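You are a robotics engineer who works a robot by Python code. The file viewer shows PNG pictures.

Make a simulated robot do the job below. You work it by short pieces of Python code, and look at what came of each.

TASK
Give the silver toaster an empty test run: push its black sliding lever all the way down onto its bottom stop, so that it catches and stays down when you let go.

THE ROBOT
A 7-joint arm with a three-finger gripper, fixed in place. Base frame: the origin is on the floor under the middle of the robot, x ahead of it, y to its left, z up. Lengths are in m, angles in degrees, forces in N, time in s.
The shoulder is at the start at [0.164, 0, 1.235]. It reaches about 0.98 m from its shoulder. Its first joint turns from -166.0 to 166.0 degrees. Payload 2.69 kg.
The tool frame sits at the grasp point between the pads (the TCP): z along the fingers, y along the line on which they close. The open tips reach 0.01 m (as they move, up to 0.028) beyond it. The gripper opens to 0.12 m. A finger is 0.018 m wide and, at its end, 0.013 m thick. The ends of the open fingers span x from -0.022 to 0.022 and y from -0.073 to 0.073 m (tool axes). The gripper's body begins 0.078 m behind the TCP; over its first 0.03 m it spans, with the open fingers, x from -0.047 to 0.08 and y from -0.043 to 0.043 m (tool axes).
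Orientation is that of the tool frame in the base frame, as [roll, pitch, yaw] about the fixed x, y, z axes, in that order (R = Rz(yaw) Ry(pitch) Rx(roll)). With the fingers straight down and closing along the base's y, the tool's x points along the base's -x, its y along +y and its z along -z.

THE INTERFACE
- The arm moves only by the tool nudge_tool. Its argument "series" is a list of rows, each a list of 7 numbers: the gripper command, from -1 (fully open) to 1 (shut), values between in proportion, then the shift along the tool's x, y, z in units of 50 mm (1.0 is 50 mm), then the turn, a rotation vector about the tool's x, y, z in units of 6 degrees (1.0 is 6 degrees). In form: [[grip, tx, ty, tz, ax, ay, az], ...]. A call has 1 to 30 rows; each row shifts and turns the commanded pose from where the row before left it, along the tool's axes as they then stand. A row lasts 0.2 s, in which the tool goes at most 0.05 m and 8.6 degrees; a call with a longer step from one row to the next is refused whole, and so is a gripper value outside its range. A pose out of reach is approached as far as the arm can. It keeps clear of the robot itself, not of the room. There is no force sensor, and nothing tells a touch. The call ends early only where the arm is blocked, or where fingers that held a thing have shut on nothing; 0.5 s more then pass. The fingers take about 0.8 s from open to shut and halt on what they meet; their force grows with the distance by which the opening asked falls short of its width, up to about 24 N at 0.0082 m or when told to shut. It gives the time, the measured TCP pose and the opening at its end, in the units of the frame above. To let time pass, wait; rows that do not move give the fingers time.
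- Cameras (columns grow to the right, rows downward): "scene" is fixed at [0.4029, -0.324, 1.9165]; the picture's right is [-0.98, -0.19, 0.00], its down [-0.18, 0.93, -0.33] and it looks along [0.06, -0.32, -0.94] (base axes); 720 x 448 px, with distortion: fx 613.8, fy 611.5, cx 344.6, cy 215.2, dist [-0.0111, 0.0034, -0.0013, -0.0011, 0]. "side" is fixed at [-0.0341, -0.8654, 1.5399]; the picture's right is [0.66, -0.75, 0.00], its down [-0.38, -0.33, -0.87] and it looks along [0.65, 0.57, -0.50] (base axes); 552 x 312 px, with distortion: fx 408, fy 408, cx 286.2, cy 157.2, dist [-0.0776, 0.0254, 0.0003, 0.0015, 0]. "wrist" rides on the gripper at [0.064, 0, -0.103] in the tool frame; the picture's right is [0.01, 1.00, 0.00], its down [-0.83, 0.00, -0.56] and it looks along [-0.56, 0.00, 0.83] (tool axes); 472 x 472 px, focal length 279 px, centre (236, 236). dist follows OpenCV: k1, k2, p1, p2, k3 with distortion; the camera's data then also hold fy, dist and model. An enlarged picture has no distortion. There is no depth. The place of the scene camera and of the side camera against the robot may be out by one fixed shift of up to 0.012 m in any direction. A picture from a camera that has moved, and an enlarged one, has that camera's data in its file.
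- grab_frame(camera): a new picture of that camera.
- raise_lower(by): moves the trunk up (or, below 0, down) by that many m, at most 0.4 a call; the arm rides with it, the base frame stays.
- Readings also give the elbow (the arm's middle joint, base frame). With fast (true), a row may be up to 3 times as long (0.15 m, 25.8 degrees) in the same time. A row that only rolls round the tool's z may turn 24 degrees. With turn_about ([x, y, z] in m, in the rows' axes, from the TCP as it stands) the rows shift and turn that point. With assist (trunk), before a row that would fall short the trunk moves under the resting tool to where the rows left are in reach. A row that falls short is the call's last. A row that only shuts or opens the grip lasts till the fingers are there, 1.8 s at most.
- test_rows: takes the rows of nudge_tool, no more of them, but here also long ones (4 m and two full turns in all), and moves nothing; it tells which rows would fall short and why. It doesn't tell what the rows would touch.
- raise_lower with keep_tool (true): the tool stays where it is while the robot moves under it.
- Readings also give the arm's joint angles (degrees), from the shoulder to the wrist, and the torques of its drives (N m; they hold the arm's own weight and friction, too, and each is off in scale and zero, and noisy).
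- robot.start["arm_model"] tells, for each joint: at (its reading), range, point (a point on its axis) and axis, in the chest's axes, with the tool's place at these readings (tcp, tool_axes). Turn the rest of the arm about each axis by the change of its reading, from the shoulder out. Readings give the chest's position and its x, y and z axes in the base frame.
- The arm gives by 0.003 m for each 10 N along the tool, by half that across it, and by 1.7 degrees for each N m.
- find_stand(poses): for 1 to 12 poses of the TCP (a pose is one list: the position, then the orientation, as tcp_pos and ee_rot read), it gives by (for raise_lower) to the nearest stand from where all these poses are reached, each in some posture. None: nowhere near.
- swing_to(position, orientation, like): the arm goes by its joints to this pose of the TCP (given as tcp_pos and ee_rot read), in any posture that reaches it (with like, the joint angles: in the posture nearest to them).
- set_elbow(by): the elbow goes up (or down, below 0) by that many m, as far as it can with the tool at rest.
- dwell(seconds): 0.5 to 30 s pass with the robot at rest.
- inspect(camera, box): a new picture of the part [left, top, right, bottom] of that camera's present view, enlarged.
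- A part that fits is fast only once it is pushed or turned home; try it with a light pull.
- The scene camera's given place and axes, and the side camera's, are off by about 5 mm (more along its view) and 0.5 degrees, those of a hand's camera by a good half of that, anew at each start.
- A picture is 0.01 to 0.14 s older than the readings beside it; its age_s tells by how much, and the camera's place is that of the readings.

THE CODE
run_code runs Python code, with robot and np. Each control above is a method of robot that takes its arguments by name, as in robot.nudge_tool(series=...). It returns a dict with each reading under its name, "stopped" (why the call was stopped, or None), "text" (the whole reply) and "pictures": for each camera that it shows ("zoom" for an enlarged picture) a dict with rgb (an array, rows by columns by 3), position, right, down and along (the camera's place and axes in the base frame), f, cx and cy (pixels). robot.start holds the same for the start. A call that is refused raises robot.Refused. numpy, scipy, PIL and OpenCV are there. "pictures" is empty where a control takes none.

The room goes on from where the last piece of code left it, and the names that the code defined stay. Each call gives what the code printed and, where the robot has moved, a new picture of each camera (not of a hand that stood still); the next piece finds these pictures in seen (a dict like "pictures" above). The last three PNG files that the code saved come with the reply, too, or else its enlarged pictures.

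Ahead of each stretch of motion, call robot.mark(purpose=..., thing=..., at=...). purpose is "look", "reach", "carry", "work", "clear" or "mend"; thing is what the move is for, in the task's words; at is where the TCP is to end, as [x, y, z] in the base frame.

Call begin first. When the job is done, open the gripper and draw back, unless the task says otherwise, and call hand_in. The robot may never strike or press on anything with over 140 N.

Request:
begin()

```text
The code runs in /workdir/runs/start0.
time_s: 0.0
tcp_pos: [0.3667, -0.1798, 1.3075]
ee_rot: [-180.0, 0.0, 180.0]
grip_width: 0.1201
joint angles: [56.4, -16.0, 11.5, 124.9, 3.3, 70.8, -46.5]
joint torques: [-0.43, -3.68, -0.78, -8.78, 0.06, 0.08, 0.02]
elbow: [0.131, 0.0645, 1.6234]
trunk travel left (down, up): [-0.531, 0.055]
chest position: [0.1642, -0.0008, 1.233]
chest axes: [[1.0, 0.0004, -0.0001], [-0.0004, 1.0, -0.0001], [0.0001, 0.0001, 1.0]]
at 0 s; pictures: scene, wrist, side
```

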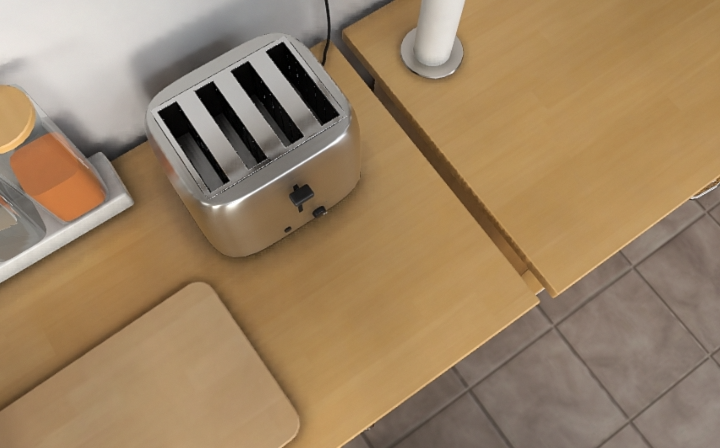

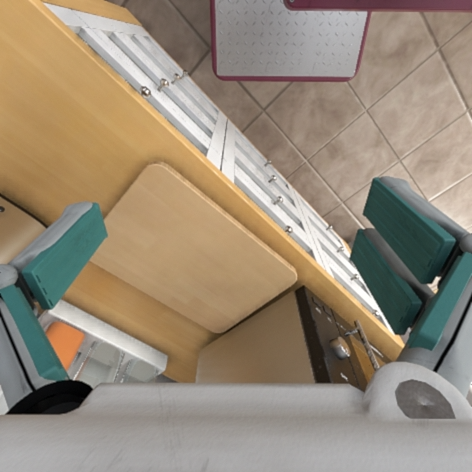

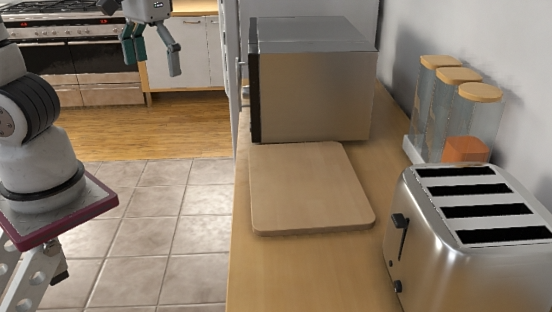

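```python
print(robot.start.keys())
for k,v in robot.start.items():
    if k not in('pictures',): print(k,v)
for c,p in robot.start['pictures'].items():
    print(c,{k:v for k,v in p.items() if k!='rgb'})
zs=robot.inspect(camera='scene',box=[250,160,370,250])
zd=robot.inspect(camera='side',box=[360,195,460,305])
for z in (zs,zd):
    p=z['pictures']['zoom']; print(p['rgb'].shape,{k:v for k,v in p.items() if k!='rgb'})
```

```text
dict_keys(['stopped', 'text', 'time_s', 'tcp_pos', 'ee_rot', 'grip_width', 'joint angles', 'joint torques', 'elbow', 'trunk travel left (down, up)', 'chest position', 'chest axes', 'pictures', 'arm_model'])
stopped None
text time_s: 0.0
tcp_pos: [0.3667, -0.1798, 1.3075]
ee_rot: [-180.0, 0.0, 180.0]
grip_width: 0.1201
joint angles: [56.4, -16.0, 11.5, 124.9, 3.3, 70.8, -46.5]
joint torques: [-0.43, -3.68, -0.78, -8.78, 0.06, 0.08, 0.02]
elbow: [0.131, 0.0645, 1.6234]
trunk travel left (down, up): [-0.531, 0.055]
chest position: [0.1642, -0.0008, 1.233]
chest axes: [[1.0, 0.0004, -0.0001], [-0.0004, 1.0, -0.0001], [0.0001, 0.0001, 1.0]]
time_s 0.0
tcp_pos [0.3667, -0.1798, 1.3075]
ee_rot [-180.0, 0.0, 180.0]
grip_width 0.1201
joint angles [56.4, -16.0, 11.5, 124.9, 3.3, 70.8, -46.5]
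joint torques [-0.43, -3.68, -0.78, -8.78, 0.06, 0.08, 0.02]
elbow [0.131, 0.0645, 1.6234]
trunk travel left (down, up) [-0.531, 0.055]
chest position [0.1642, -0.0008, 1.233]
chest axes [[1.0, 0.0004, -0.0001], [-0.0004, 1.0, -0.0001], [0.0001, 0.0001, 1.0]]
arm_model {'at': [56.43, -16.02, 11.48, 124.91, 3.34, 70.81, -46.5], 'range': [[-164.0, 164.0], [-84.0, 118.0], [-147.0, 147.0], [2.0, 147.0], [-164.0, 164.0], [-115.0, 115.0], [-172.0, 172.0]], 'point': [[-0.0001, -0.0001, -0.1566], [-0.0002, -0.0001, 0.0012], [-0.0181, 0.0269, 0.1143], [-0.0336, 0.064, 0.3886], [0.0491, -0.0198, 0.3884], [0.203, -0.1818, 0.3108], [0.203, -0.1818, 0.2408]], 'axis': [[0.0001, 0.0001, -1.0], [0.8332, 0.553, 0.0001], [-0.1527, 0.2298, 0.9612], [0.7108, 0.7013, -0.0548], [0.6505, -0.6849, -0.3283], [0.7252, 0.6886, 0.0002], [0.0004, -0.0001, -1.0]], 'slides': [False, False, False, False, False, False, False], 'tcp': [0.2031, -0.1818, 0.0754], 'tool_axes': [[-1.0, -0.0004, -0.0004], [-0.0004, 1.0, -0.0001], [0.0004, -0.0001, -1.0]]}
scene {'position': array([ 0.4029, -0.324 ,  1.9165]), 'right': array([-0.9827, -0.1854,  0.    ]), 'down': array([-0.1751,  0.928 , -0.3289]), 'along': array([ 0.061 , -0.3232, -0.9444]), 'f': 613.8, 'cx': 344.6, 'cy': 215.2, 'fy': 611.5, 'dist': array([-0.0111,  0.0034, -0.0013, -0.0011,  0.    ]), 'model': 'radial', 'age_s': 0.072}
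wrist {'position': array([ 0.3026, -0.1818,  1.4104]), 'right': array([-0.0056,  1.    ,  0.0021]), 'down': array([0.8308, 0.0036, 0.5564]), 'along': array([ 0.5564,  0.0049, -0.8309]), 'f': 278.8, 'cx': 236.0, 'cy': 236.0, 'age_s': 0.044}
side {'position': array([-0.0341, -0.8654,  1.5399]), 'right': array([ 0.6585, -0.7526,  0.    ]), 'down': array([-0.3774, -0.3302, -0.8652]), 'along': array([ 0.6511,  0.5697, -0.5015]), 'f': 408.0, 'cx': 286.2, 'cy': 157.2, 'fy': 408.0, 'dist': array([-0.0776,  0.0254,  0.0003,  0.0015,  0.    ]), 'model': 'radial', 'age_s': 0.091}
(450, 720, 3) {'position': array([ 0.4029, -0.324 ,  1.9165]), 'right': array([-0.9827, -0.1854,  0.    ]), 'down': array([-0.1751,  0.928 , -0.3289]), 'along': array([ 0.061 , -0.3232, -0.9444]), 'f': 3057.9, 'cx': 532.3, 'cy': 275.8, 'age_s': 0.072}
(315, 552, 3) {'position': array([-0.0341, -0.8654,  1.5399]), 'right': array([ 0.6585, -0.7526,  0.    ]), 'down': array([-0.3774, -0.3302, -0.8652]), 'along': array([ 0.6511,  0.5697, -0.5015]), 'f': 1135.4, 'cx': -73.8, 'cy': -105.5, 'age_s': 0.091}
at 0 s; pictures: 002_zoom.png, 003_zoom.png
```

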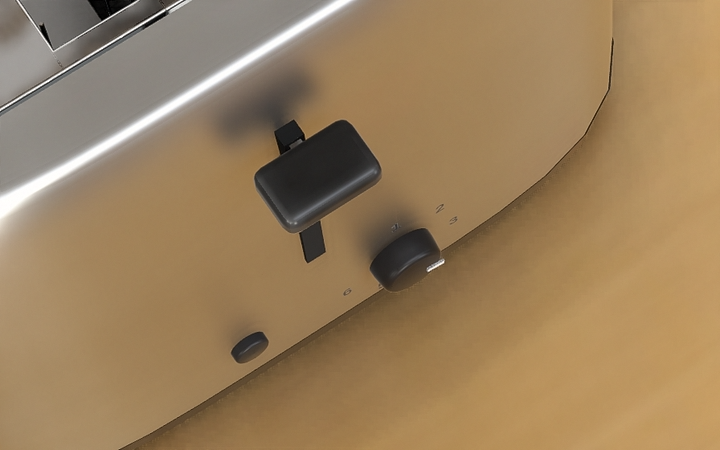

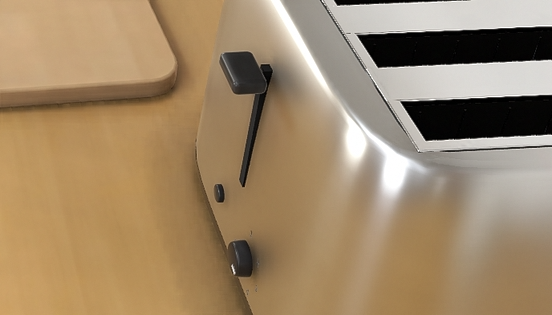

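```python
from PIL import Image
Z1=zs['pictures']['zoom']; Z2=zd['pictures']['zoom']
Z3=robot.inspect(camera='side',box=[370,205,440,265])['pictures']['zoom']
Z4=robot.inspect(camera='side',box=[370,150,552,312])['pictures']['zoom']
Z5=robot.inspect(camera='scene',box=[130,20,380,270])['pictures']['zoom']
for p in (Z3,Z4,Z5): print(p['rgb'].shape,{k:v for k,v in p.items() if k in('f','cx','cy')})
for n,p in (('a',Z3),('b',Z4),('c',Z5)):
    im=Image.fromarray(p['rgb']); im.resize((im.width*2,im.height*2),Image.LANCZOS).save(n+'.png')
```

```text
(315, 552, 3) {'f': 2091.7, 'cx': -339.2, 'cy': -246.1}
(315, 552, 3) {'f': 764.5, 'cx': -14.5, 'cy': 13.9}
(450, 720, 3) {'f': 1100.0, 'cx': 520.4, 'cy': 351.1}
at 0 s; pictures: a.png, b.png, c.png
```

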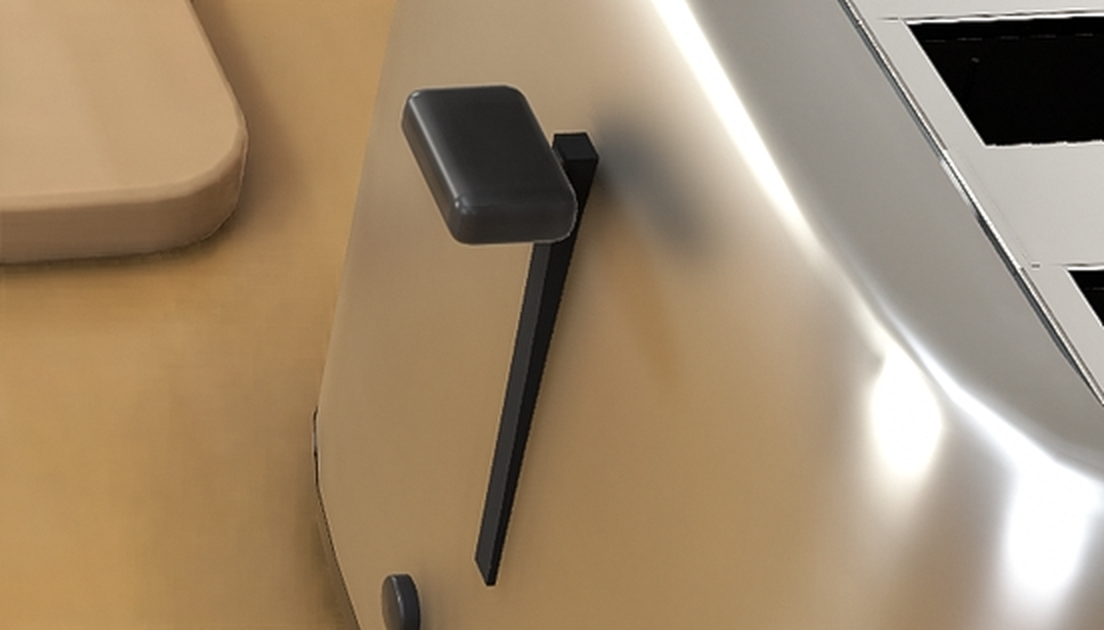

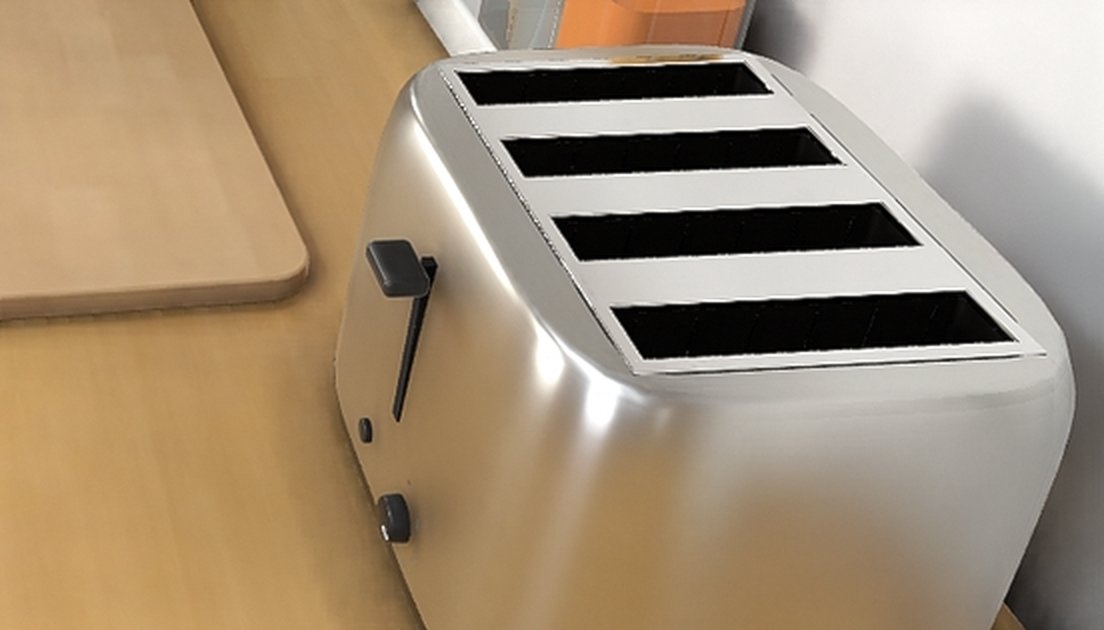

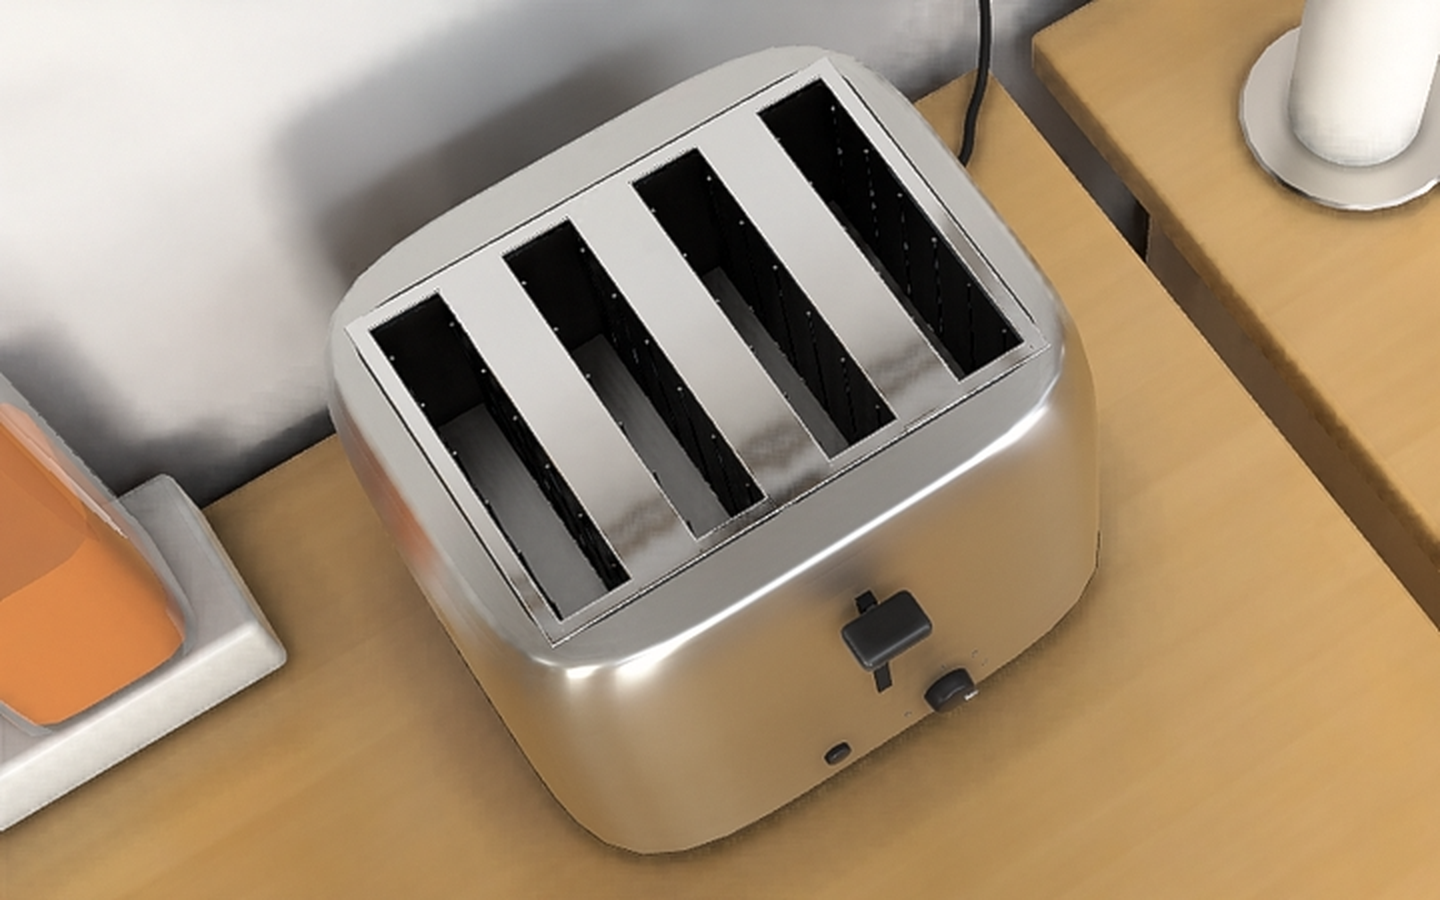

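```python
np.set_printoptions(precision=4,suppress=True)
def ray(p,u,v,s=1):
    u=(u+0.5)/s-0.5; v=(v+0.5)/s-0.5
    d=p['along']+p['right']*(u-p['cx'])/p['f']+p['down']*(v-p['cy'])/p.get('fy',p['f'])
    return np.array(p['position']),d/np.linalg.norm(d)
def tri(*rs):
    A=np.zeros((3,3));b=np.zeros(3)
    for o,d in rs:
        M=np.eye(3)-np.outer(d,d);A+=M;b+=M@o
    x=np.linalg.solve(A,b)
    return x,[round(float(np.linalg.norm(np.cross(x-o,d))),4) for o,d in rs]
def onz(r,z):
    o,d=r;return o+d*(z-o[2])/d[2]
def proj(p,x,s=1):
    d=np.array(x)-p['position'];z=d@p['along']
    return np.array([(p['cx']+p['f']*(d@p['right'])/z+.5)*s-.5,(p['cy']+p.get('fy',p['f'])*(d@p['down'])/z+.5)*s-.5])
pairs={'s4 back near':((823,78),(1018,340)),'s4 back far':((758,114),(967,290)),'s4 front far':((960,381),(610,308)),'s4 front near':((1023,343),(642,360)),
's1 back far':((368,331),(745,63)),'s1 back near':((438,292),(774,94)),'s1 front near':((631,580),(477,105)),'s1 front far':((561,621),(456,71)),
'button':((838,753),(365,430)),'dial mark':((971,694),(384,531))}
P={}
for k,(a,b) in pairs.items():
    P[k],e=tri(ray(Z5,*a,2),ray(Z4,*b,2));print(k,P[k],e)
pairs={'lever top ctr':((318,171),(490,143)),'slot top front near':((296,121),(597,157)),'slot bottom near':((326,252),(490,584)),'slot bottom far':((307,263),(476,558))}
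for k,(a,b) in pairs.items():
    P[k],e=tri(ray(Z1,*a),ray(Z3,*b,2));print(k,P[k],e)
for a,b in (('s1 front far','s4 front near'),('s1 back far','s4 back near'),('s4 front near','s4 back near'),('s1 front far','s1 back far')):
    d=P[a]-P[b];print(d,np.degrees(np.arctan2(d[1],d[0])),np.linalg.norm(d))
```

```text
s4 back near [ 0.6031 -0.8684  1.1128] [0.0069, 0.0069]
s4 back far [ 0.6266 -0.8456  1.1119] [0.0065, 0.0065]
s4 front far [ 0.5165 -0.7354  1.1114] [0.0056, 0.0056]
s4 front near [ 0.4943 -0.7574  1.1109] [0.0053, 0.0053]
s1 back far [ 0.7612 -0.713   1.1109] [0.0055, 0.0055]
s1 back near [ 0.737  -0.735   1.1123] [0.0052, 0.0052]
s1 front near [ 0.6268 -0.6241  1.1124] [0.0051, 0.0051]
s1 front far [ 0.6492 -0.6017  1.1133] [0.005, 0.005]
button [ 0.5589 -0.6222  0.9356] [0.0056, 0.0056]
dial mark [ 0.5035 -0.663   0.9345] [0.0058, 0.0058]
lever top ctr [ 0.5285 -0.6362  1.0776] [0.0055, 0.0055]
slot top front near [ 0.5385 -0.6513  1.0763] [0.0057, 0.0057]
slot bottom near [ 0.5356 -0.6472  0.9751] [0.0064, 0.0064]
slot bottom far [ 0.5407 -0.6421  0.9747] [0.006, 0.006]
[0.1549 0.1558 0.0024] 45.166993463214745 0.21967082462885118
[ 0.1581  0.1553 -0.0019] 44.493027435428345 0.2216486609712767
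[-0.1087  0.1109 -0.0019] 134.4339160650889 0.15534813760960042
[-0.112   0.1114  0.0023] 135.1598281172561 0.15794755131712482
at 0 s; pictures: none, as the robot has not moved
```

```python
from scipy.spatial.transform import Rotation as Ro, Slerp
n=np.array([-1,1,0])/2**.5; t=np.array([1,1,0])/2**.5; ez=np.array([0,0,1.])
L0=P['lever top ctr']
def loc(x): d=np.array(x)-L0; return np.array([d@t,d@n,x[2]])
for k in P: print(k,loc(P[k]))
def Rtilt(th):
    th=np.radians(th); z=-n*np.sin(th)-ez*np.cos(th); x=-t; return np.c_[x,np.cross(z,x),z]
def Rof(r): return Ro.from_euler('xyz',r['ee_rot'],degrees=True).as_matrix()
def rows(p0,R0,poses):
    out=[];p=np.array(p0);R=R0
    for g,q,Q in poses:
        out.append([float(g),*(R.T@(q-p)/0.05).tolist(),*(np.degrees(Ro.from_matrix(R.T@Q).as_rotvec())/6).tolist()]);p=q;R=Q
    return out
def ease(N):
    s=np.arange(1,N+1)/N; return s*s*(3-2*s)
Rg=Rtilt(58)
tip=np.array([0,0.013,0.028])
pre=L0+n*0.025+ez*0.04-Rg@tip
print('pre',pre,Ro.from_matrix(Rg).as_euler('xyz',degrees=True))
cur=robot.start
p0=np.array(cur['tcp_pos']);R0=Rof(cur)
sl=Slerp([0,1],Ro.from_matrix([R0,Rg]))
N=16
poses=[(min(1,-1+2*(i+1)/10),p0+(pre-p0)*s,sl(s).as_matrix()) for i,s in enumerate(ease(N))]
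rw=rows(p0,R0,poses)
print(np.array(rw))
ext=poses+[(1,L0+ez*0.005-Rg@tip,Rg),(1,L0-ez*0.1-Rg@tip,Rg)]
print(robot.test_rows(series=rows(p0,R0,ext))['text'])
a=robot.inspect(camera='side',box=[90,0,220,90])
b=robot.inspect(camera='wrist',box=[320,150,472,380])
c=robot.inspect(camera='wrist',box=[0,170,160,380])
```

```text
s4 back near [-0.1114 -0.2169  1.1128]
s4 back far [-0.0787 -0.2174  1.1119]
s4 front far [-0.0786 -0.0616  1.1114]
s4 front near [-0.1099 -0.0616  1.1109]
s1 back far [ 0.1102 -0.2188  1.1109]
s1 back near [ 0.0775 -0.2173  1.1123]
s1 front near [ 0.0781 -0.0609  1.1124]
s1 front far [ 0.1098 -0.0609  1.1133]
button [ 0.0314 -0.0116  0.9356]
dial mark [-0.0366 -0.0013  0.9345]
lever top ctr [0.     0.     1.0776]
slot top front near [-0.0036 -0.0177  1.0763]
slot bottom near [-0.0027 -0.0128  0.9751]
slot bottom far [ 0.0045 -0.0128  0.9747]
pre [ 0.4989 -0.6066  1.1435] [-122.    0. -135.]
[[-0.8    -0.0297 -0.0959  0.0368  0.1027 -0.0426 -0.0768]
 [-0.6    -0.0813 -0.2705  0.1074  0.2903 -0.1203 -0.217 ]
 [-0.4    -0.1146 -0.4177  0.1811  0.4511 -0.1869 -0.3371]
 [-0.2    -0.1247 -0.5348  0.2631  0.5851 -0.2424 -0.4372]
 [ 0.     -0.1105 -0.6183  0.3529  0.6923 -0.2868 -0.5173]
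 [ 0.2    -0.074  -0.665   0.446   0.7727 -0.3201 -0.5774]
 [ 0.4    -0.0202 -0.6732  0.5347  0.8263 -0.3423 -0.6175]
 [ 0.6     0.0433 -0.644   0.6096  0.8531 -0.3534 -0.6375]
 [ 0.8     0.1078 -0.5821  0.6616  0.8531 -0.3534 -0.6375]
 [ 1.      0.1644 -0.4956  0.6832  0.8263 -0.3423 -0.6175]
 [ 1.      0.205  -0.3952  0.6697  0.7727 -0.3201 -0.5774]
 [ 1.      0.2237 -0.2924  0.6193  0.6923 -0.2868 -0.5173]
 [ 1.      0.217  -0.1977  0.5335  0.5851 -0.2424 -0.4372]
 [ 1.      0.184  -0.1191  0.4152  0.4511 -0.1869 -0.3371]
 [ 1.      0.1261 -0.0597  0.268   0.2903 -0.1203 -0.217 ]
 [ 1.      0.0462 -0.0172  0.0948  0.1027 -0.0426 -0.0768]]
every row is in reach
at 0 s; pictures: scene, wrist, side, 008_zoom.png, 009_zoom.png, 010_zoom.png
```

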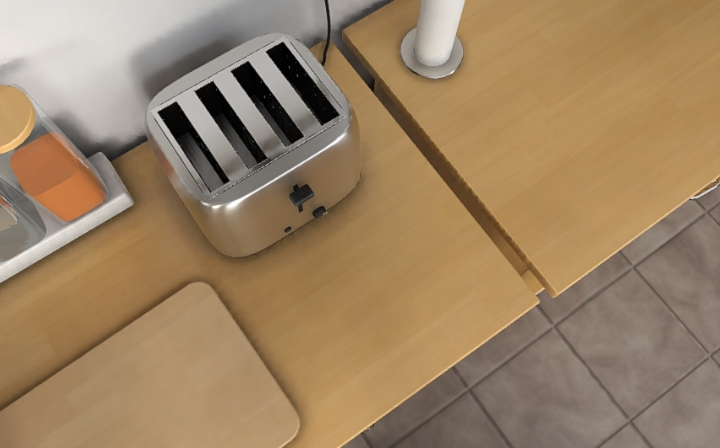

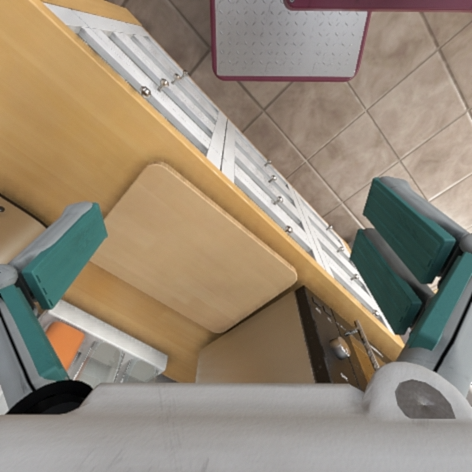

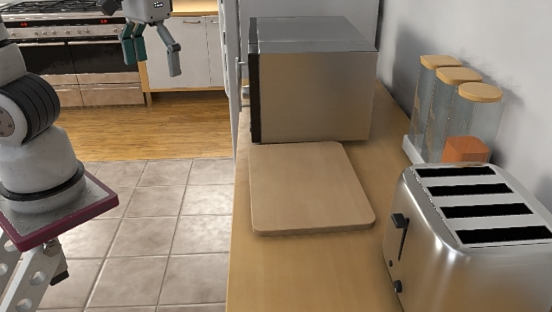

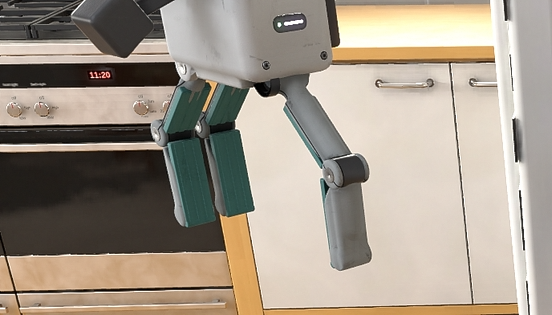

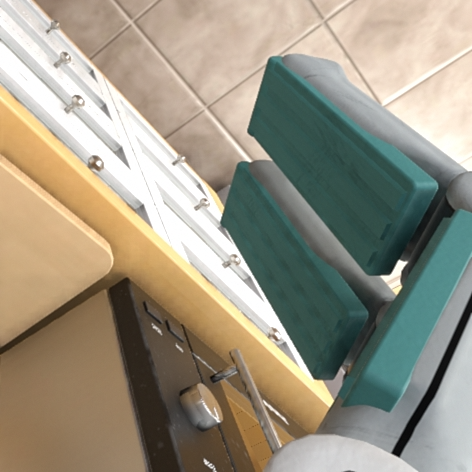

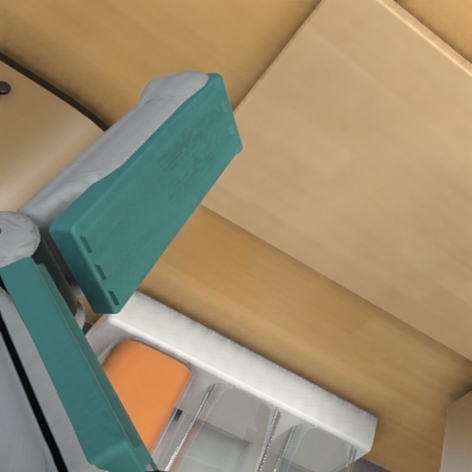

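```python
pre=L0+n*0.02+ez*0.035-Rg@tip
poses=[(min(1,-1+2*(i+1)/10),p0+(pre-p0)*s,sl(s).as_matrix()) for i,s in enumerate(ease(N))]
robot.mark(purpose='reach',thing="toaster's black sliding lever",at=pre.tolist())
r=robot.nudge_tool(series=rows(p0,R0,poses));print(r['text'],pre)
S1=robot.inspect(camera='side',box=[340,170,450,265])['pictures']['zoom']
C1=robot.inspect(camera='scene',box=[250,160,370,250])['pictures']['zoom']
W1=robot.inspect(camera='wrist',box=[170,150,390,370])['pictures']['zoom']
def sv(name,p,s=2):
    im=Image.fromarray(p['rgb']); im.resize((im.width*s,im.height*s),Image.LANCZOS).save(name+'.png')
sv('a',S1);sv('b',C1);sv('c',W1)
```

```text
time_s: 4.2
tcp_pos: [0.5033, -0.6132, 1.1387]
ee_rot: [-122.1, -0.1, -134.9]
grip_width: 0.0001
joint angles: [90.9, 42.3, 32.4, 105.3, -18.1, -16.4, -101.5]
joint torques: [-0.22, -21.81, 4.56, -7.18, -0.04, -1.26, 0.04]
elbow: [0.1772, -0.2892, 1.5036]
joints allow a turn about the tool's z of: [360.0, -210.0]
trunk travel left (down, up): [-0.531, 0.055]
chest position: [0.1634, -0.0006, 1.2332]
chest axes: [[1.0, 0.0, -0.0002], [0.0, 1.0, 0.0009], [0.0002, -0.0009, 1.0]] [ 0.5024 -0.6101  1.1385]
at 4 s; pictures: scene, wrist, side, a.png, b.png, c.png
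```

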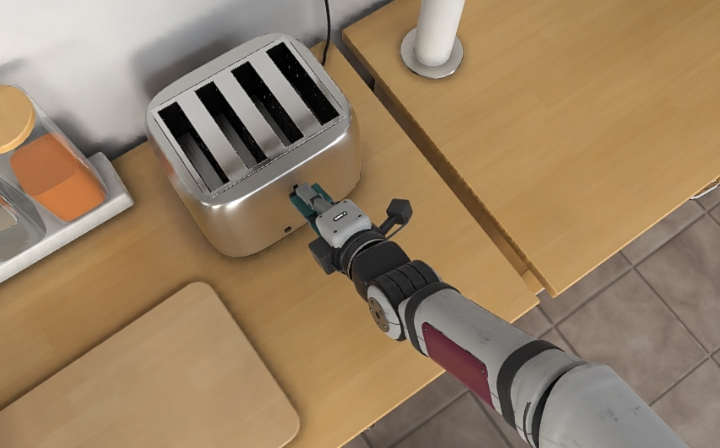

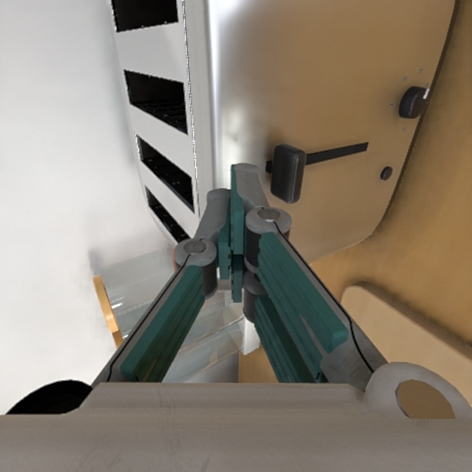

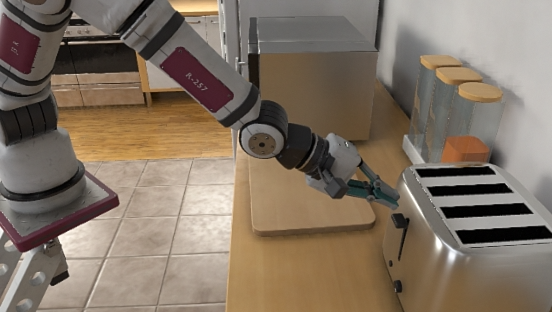

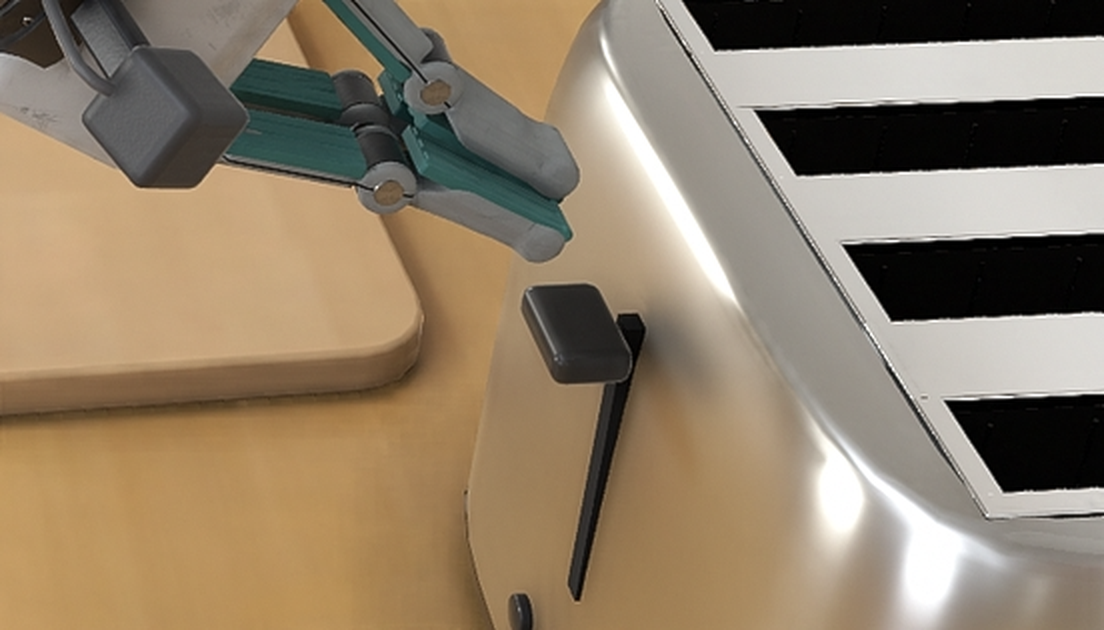

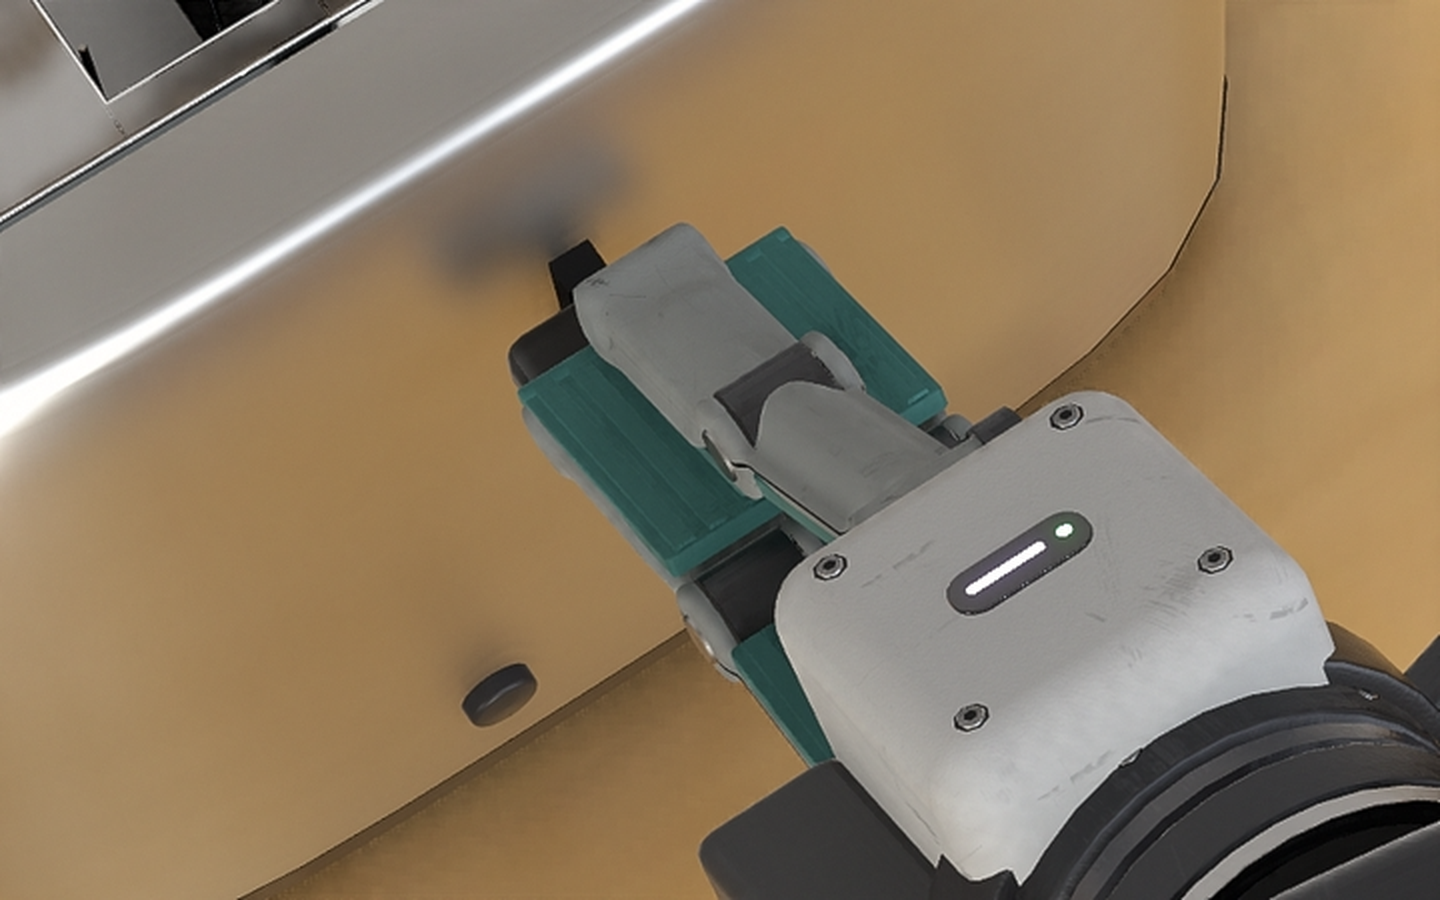

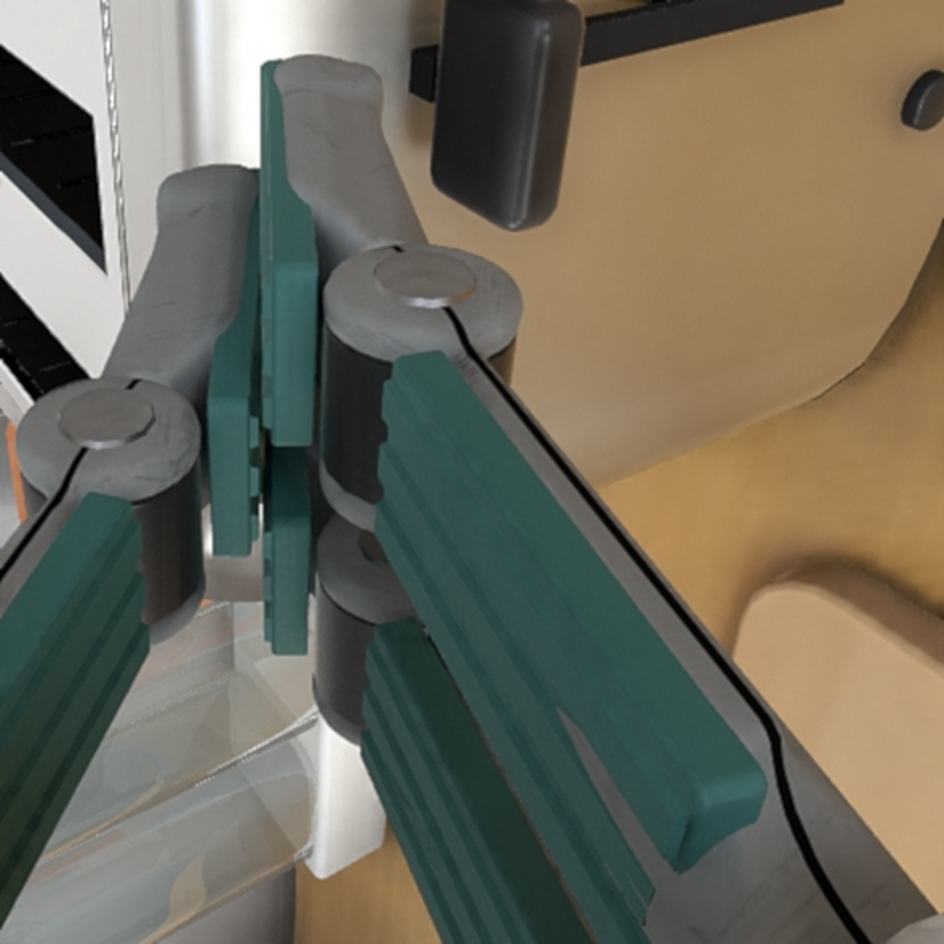

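```python
W2=robot.inspect(camera='wrist',box=[215,110,335,230])['pictures']['zoom']
W3=robot.inspect(camera='wrist',box=[320,70,450,200])['pictures']['zoom']
W4=robot.inspect(camera='wrist',box=[60,0,310,250])['pictures']['zoom']
sv('a',W2);sv('b',W3);sv('c',W4)
r1=r;p1=np.array(r['tcp_pos']);R1=Rof(r)
for q in ([.022,0,.028],[-.022,0,.028]):
    x=p1+R1@q;print(proj(C1,x,2),proj(S1,x,2),proj(W1,x,2))
print(robot.grab_frame(camera='side')['text'])
```

```text
[778.2108 156.8632] [569.8831 242.8992] [275.4284   9.339 ]
[514.4814 322.1344] [520.2436 145.1287] [275.8882 343.8841]
taken
at 4 s; pictures: a.png, b.png, c.png
```

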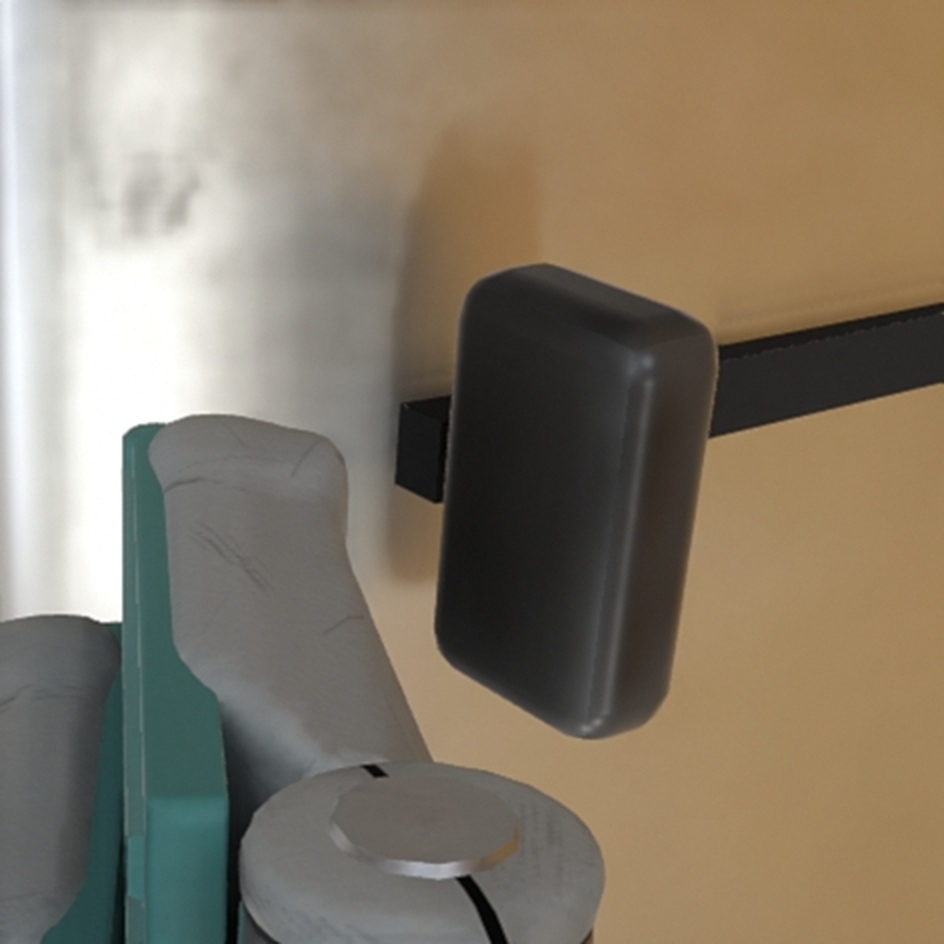

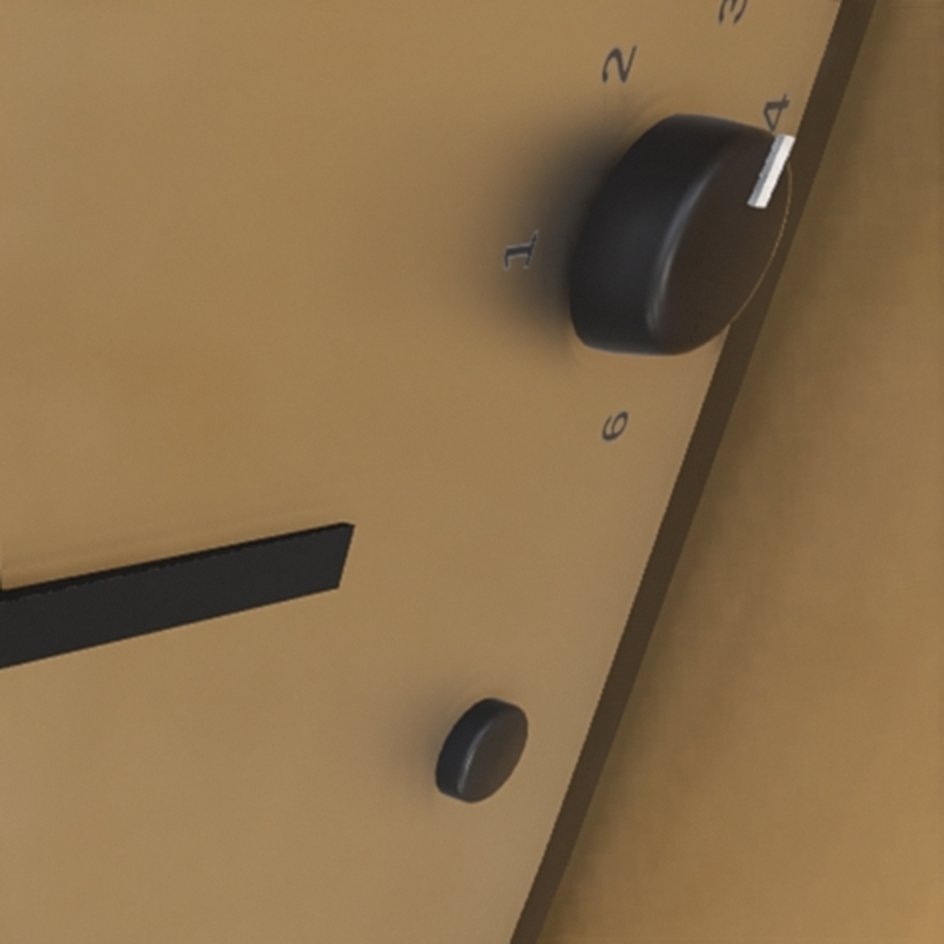

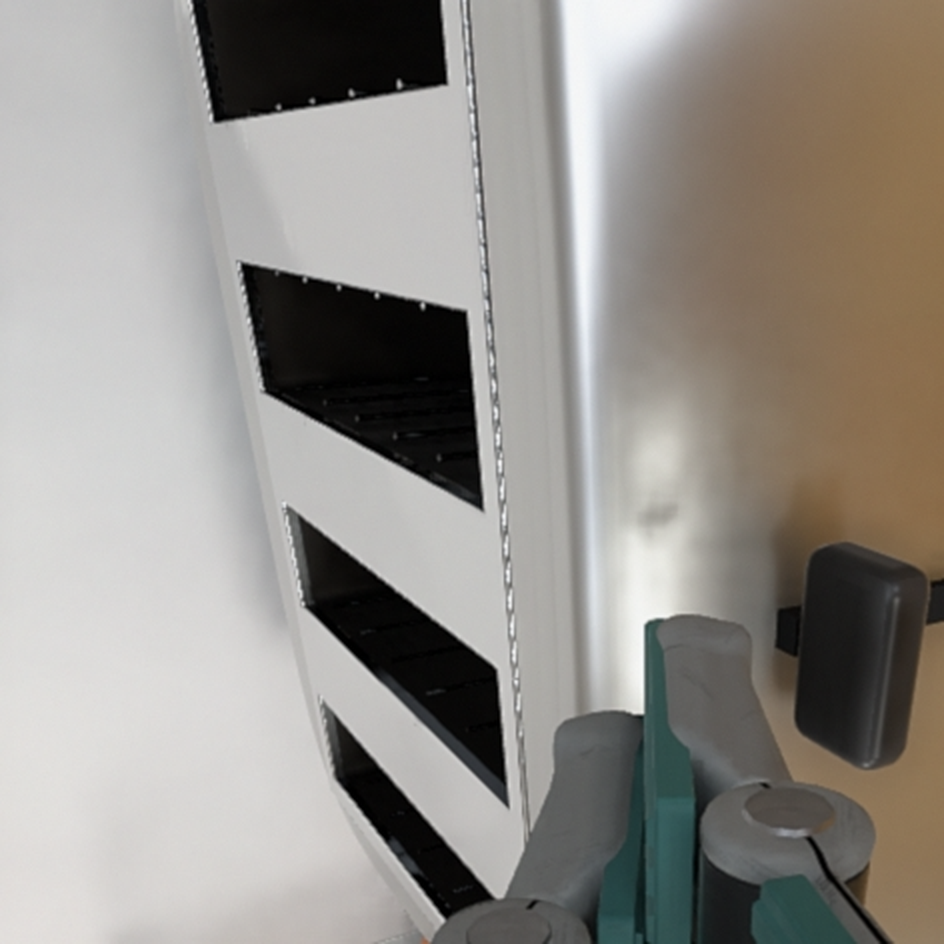

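```python
from scipy.optimize import least_squares
obs=[] # name, cam, pic, u,v,scale
def add(name,sc=None,sd=None,wr=None):
    for c,o in enumerate((sc,sd,wr)):
        if o: obs.append((name,c,*o))
add('s4bn',(Z5,823,78,2),(Z4,1018,340,2))
add('s4bf',(Z5,758,114,2),(Z4,967,290,2),(W4,214,122,2))
add('s4ff',(Z5,960,381,2),(Z4,610,308,2),(W4,448,84,2))
add('s4fn',(Z5,1023,343,2),(Z4,642,360,2))
add('s3fn',(Z5,896,419,2),(Z4,579,261,2),(W4,467,311,2))
add('s3ff',(Z5,831,459,2),(Z4,551,217,2),(W4,484,511,2))
add('s3bn',(Z5,696,148,2),(Z4,923,245,2),(W4,240,262,2))
add('s3bf',(Z5,631,183,2),(Z4,881,202,2),(W4,265,392,2))
add('s2fn',(Z5,766,498,2),(Z4,525,177,2),(W4,497,670,2))
add('s2ff',(Z5,698,539,2),(Z4,501,140,2),(W4,509,808,2))
add('s1bf',(Z5,368,331,2),(Z4,745,63,2))
add('s1fn',(Z5,631,580,2),(Z4,477,105,2))
add('s1ff',(Z5,561,621,2),(Z4,456,71,2))
add('button',(Z1,250,347,1),(Z3,401,603,2),(W3,482,750,2))
add('mark',(Z1,435.5,265,1),(Z4,384,531,2),(W3,772,171,2))
add('sbn',(Z1,326,252,1),(Z3,488,585,2),(W3,354,525,2))
add('sbf',(Z1,307,263,1),(Z3,476,558,2),(W3,338,588,2))
add('st_back_near',(Z1,294,120,1),(Z3,598,157,2),(W2,401,403,2))
add('st_back_far',(Z1,274,131,1),(Z3,586,132,2),(W2,396,483,2))
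add('st_front_far',None,(Z3,554,134,2),(W2,438,503,2))
add('lever_ctr',(Z1,318,176,1),(Z3,489,165,2),(W2,575,492,2))
add('tipA',(C1,783,228,2),(S1,571,236,2),(W2,126,430,2))
add('tipB',(C1,519,392,2))
names=list(dict.fromkeys(o[0] for o in obs))
X0={}
for k in names:
    rs=[ray(o[2],*o[3:]) for o in obs if o[0]==k]
    X0[k]=tri(*rs)[0] if len(rs)>1 else p1+R1@[-.022,0,.025]
def adj(p,c):
    Q=Ro.from_rotvec(c[3:]).as_matrix();q=dict(p);q['position']=p['position']+c[:3]
    for k in('right','down','along'):q[k]=Q@p[k]
    return q
def res(v):
    C=v[:18].reshape(3,6);X=dict(zip(names,v[18:].reshape(-1,3)));out=[]
    for k,c,p,u,w,s in obs:
        q=adj(p,C[c]);dist=(X[k]-q['position'])@q['along']
        out+=list((proj(q,X[k],s)-[u,w])/s/p['f']*dist/(0.0007 if k[1].isdigit() else 0.0004))
    for c,(a,b) in enumerate(((.008,.5),(.008,.5),(.002,.3))):
        out+=list(C[c,:3]/a)+list(C[c,3:]/np.radians(b))
    A=R1.T@(X['tipA']-p1);B=R1.T@(X['tipB']-p1)
    out+=[(A[0]-.022)/.0007,(B[0]+.022)/.0007,A[1]/.0007,B[1]/.0007,(A[2]-B[2])/.0003,(A[2]-.026)/.003]
    return np.array(out)
sol=least_squares(res,np.r_[np.zeros(18),np.concatenate([X0[k] for k in names])],x_scale=0.01)
CC=sol.x[:18].reshape(3,6);X=dict(zip(names,sol.x[18:].reshape(-1,3)))
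print(sol.cost,len(sol.fun),np.abs(sol.fun).max());print(CC[:,:3],np.degrees(CC[:,3:]))
for k in names:print(k,loc(X[k]))
print(R1.T@(X['tipA']-p1), loc(p1))
```

```text
11.272338427357903 146 1.6009823860320396
[[-0.0001 -0.0021 -0.0024]
 [ 0.0013  0.0032 -0.0007]
 [-0.0032 -0.0028 -0.0008]] [[-0.4907 -0.1219  0.011 ]
 [ 0.2171  0.2771 -0.2423]
 [ 0.0423  0.0728 -0.0471]]
s4bn [-0.1142 -0.2177  1.1145]
s4bf [-0.0817 -0.2182  1.1136]
s4ff [-0.0815 -0.0623  1.1145]
s4fn [-0.1128 -0.0621  1.1141]
s3fn [-0.051  -0.0621  1.1148]
s3ff [-0.0194 -0.0621  1.1149]
s3bn [-0.051  -0.2183  1.1137]
s3bf [-0.019  -0.2187  1.1136]
s2fn [ 0.0113 -0.0621  1.1151]
s2ff [ 0.0428 -0.0624  1.1148]
s1bf [ 0.1064 -0.2199  1.1123]
s1fn [ 0.0739 -0.0619  1.1149]
s1ff [ 0.1054 -0.062   1.1157]
button [ 0.0268 -0.0122  0.9417]
mark [-0.0409 -0.0017  0.9404]
sbn [-0.007  -0.0135  0.9798]
sbf [ 0.0002 -0.0136  0.9796]
st_back_near [-0.0072 -0.0191  1.0796]
st_back_far [-0.0003 -0.0194  1.0795]
st_front_far [ 0.     -0.0139  1.0791]
lever_ctr [-0.004  -0.0015  1.0759]
tipA [-0.0231  0.0126  1.1253]
tipB [0.0206 0.0126 1.1253]
[ 0.0216 -0.      0.0253] [-0.0016  0.0341  1.1387]
at 4 s; pictures: none, as the robot has not moved
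```

```python
def W(tt,nn,z): x=L0+t*tt+n*nn; x[2]=z; return x
Rg=Rtilt(70)
goal=W(-0.0025,0.018,1.081+0.021+0.004)
sl=Slerp([0,1],Ro.from_matrix([R1,Rg]))
poses=[(1,p1+(goal-p1)*s,sl(s).as_matrix()) for s in ease(5)]
print(robot.test_rows(series=rows(p1,R1,poses+[(1,goal-ez*.11,Rg)]))['text'])
robot.mark(purpose='reach',thing="toaster's black sliding lever",at=goal.tolist())
r=r2=robot.nudge_tool(series=rows(p1,R1,poses));print(r['text'],loc(r['tcp_pos']))
S2=robot.inspect(camera='side',box=[350,190,450,265])['pictures']['zoom']
C2=robot.inspect(camera='scene',box=[250,160,370,250])['pictures']['zoom']
W5=robot.inspect(camera='wrist',box=[170,110,340,280])['pictures']['zoom']
sv('a',S2);sv('b',C2,1);sv('c',W5)
```

```text
every row is in reach
time_s: 5.6
tcp_pos: [0.5138, -0.624, 1.1072]
ee_rot: [-109.9, 0.1, -135.0]
grip_width: 0.0001
joint angles: [92.1, 51.5, 33.0, 106.3, -21.6, -35.5, -105.0]
joint torques: [-0.65, -22.66, 5.3, -5.69, -0.24, -1.52, -0.02]
elbow: [0.1749, -0.3241, 1.4531]
joints allow a turn about the tool's z of: [360.0, -200.0]
trunk travel left (down, up): [-0.531, 0.055]
chest position: [0.164, -0.0003, 1.2328]
chest axes: [[1.0, 0.0, -0.0002], [0.0, 1.0, 0.001], [0.0002, -0.001, 1.0]] [-0.0018  0.019   1.1072]
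at 6 s; pictures: scene, wrist, side, a.png, b.png, c.png
```

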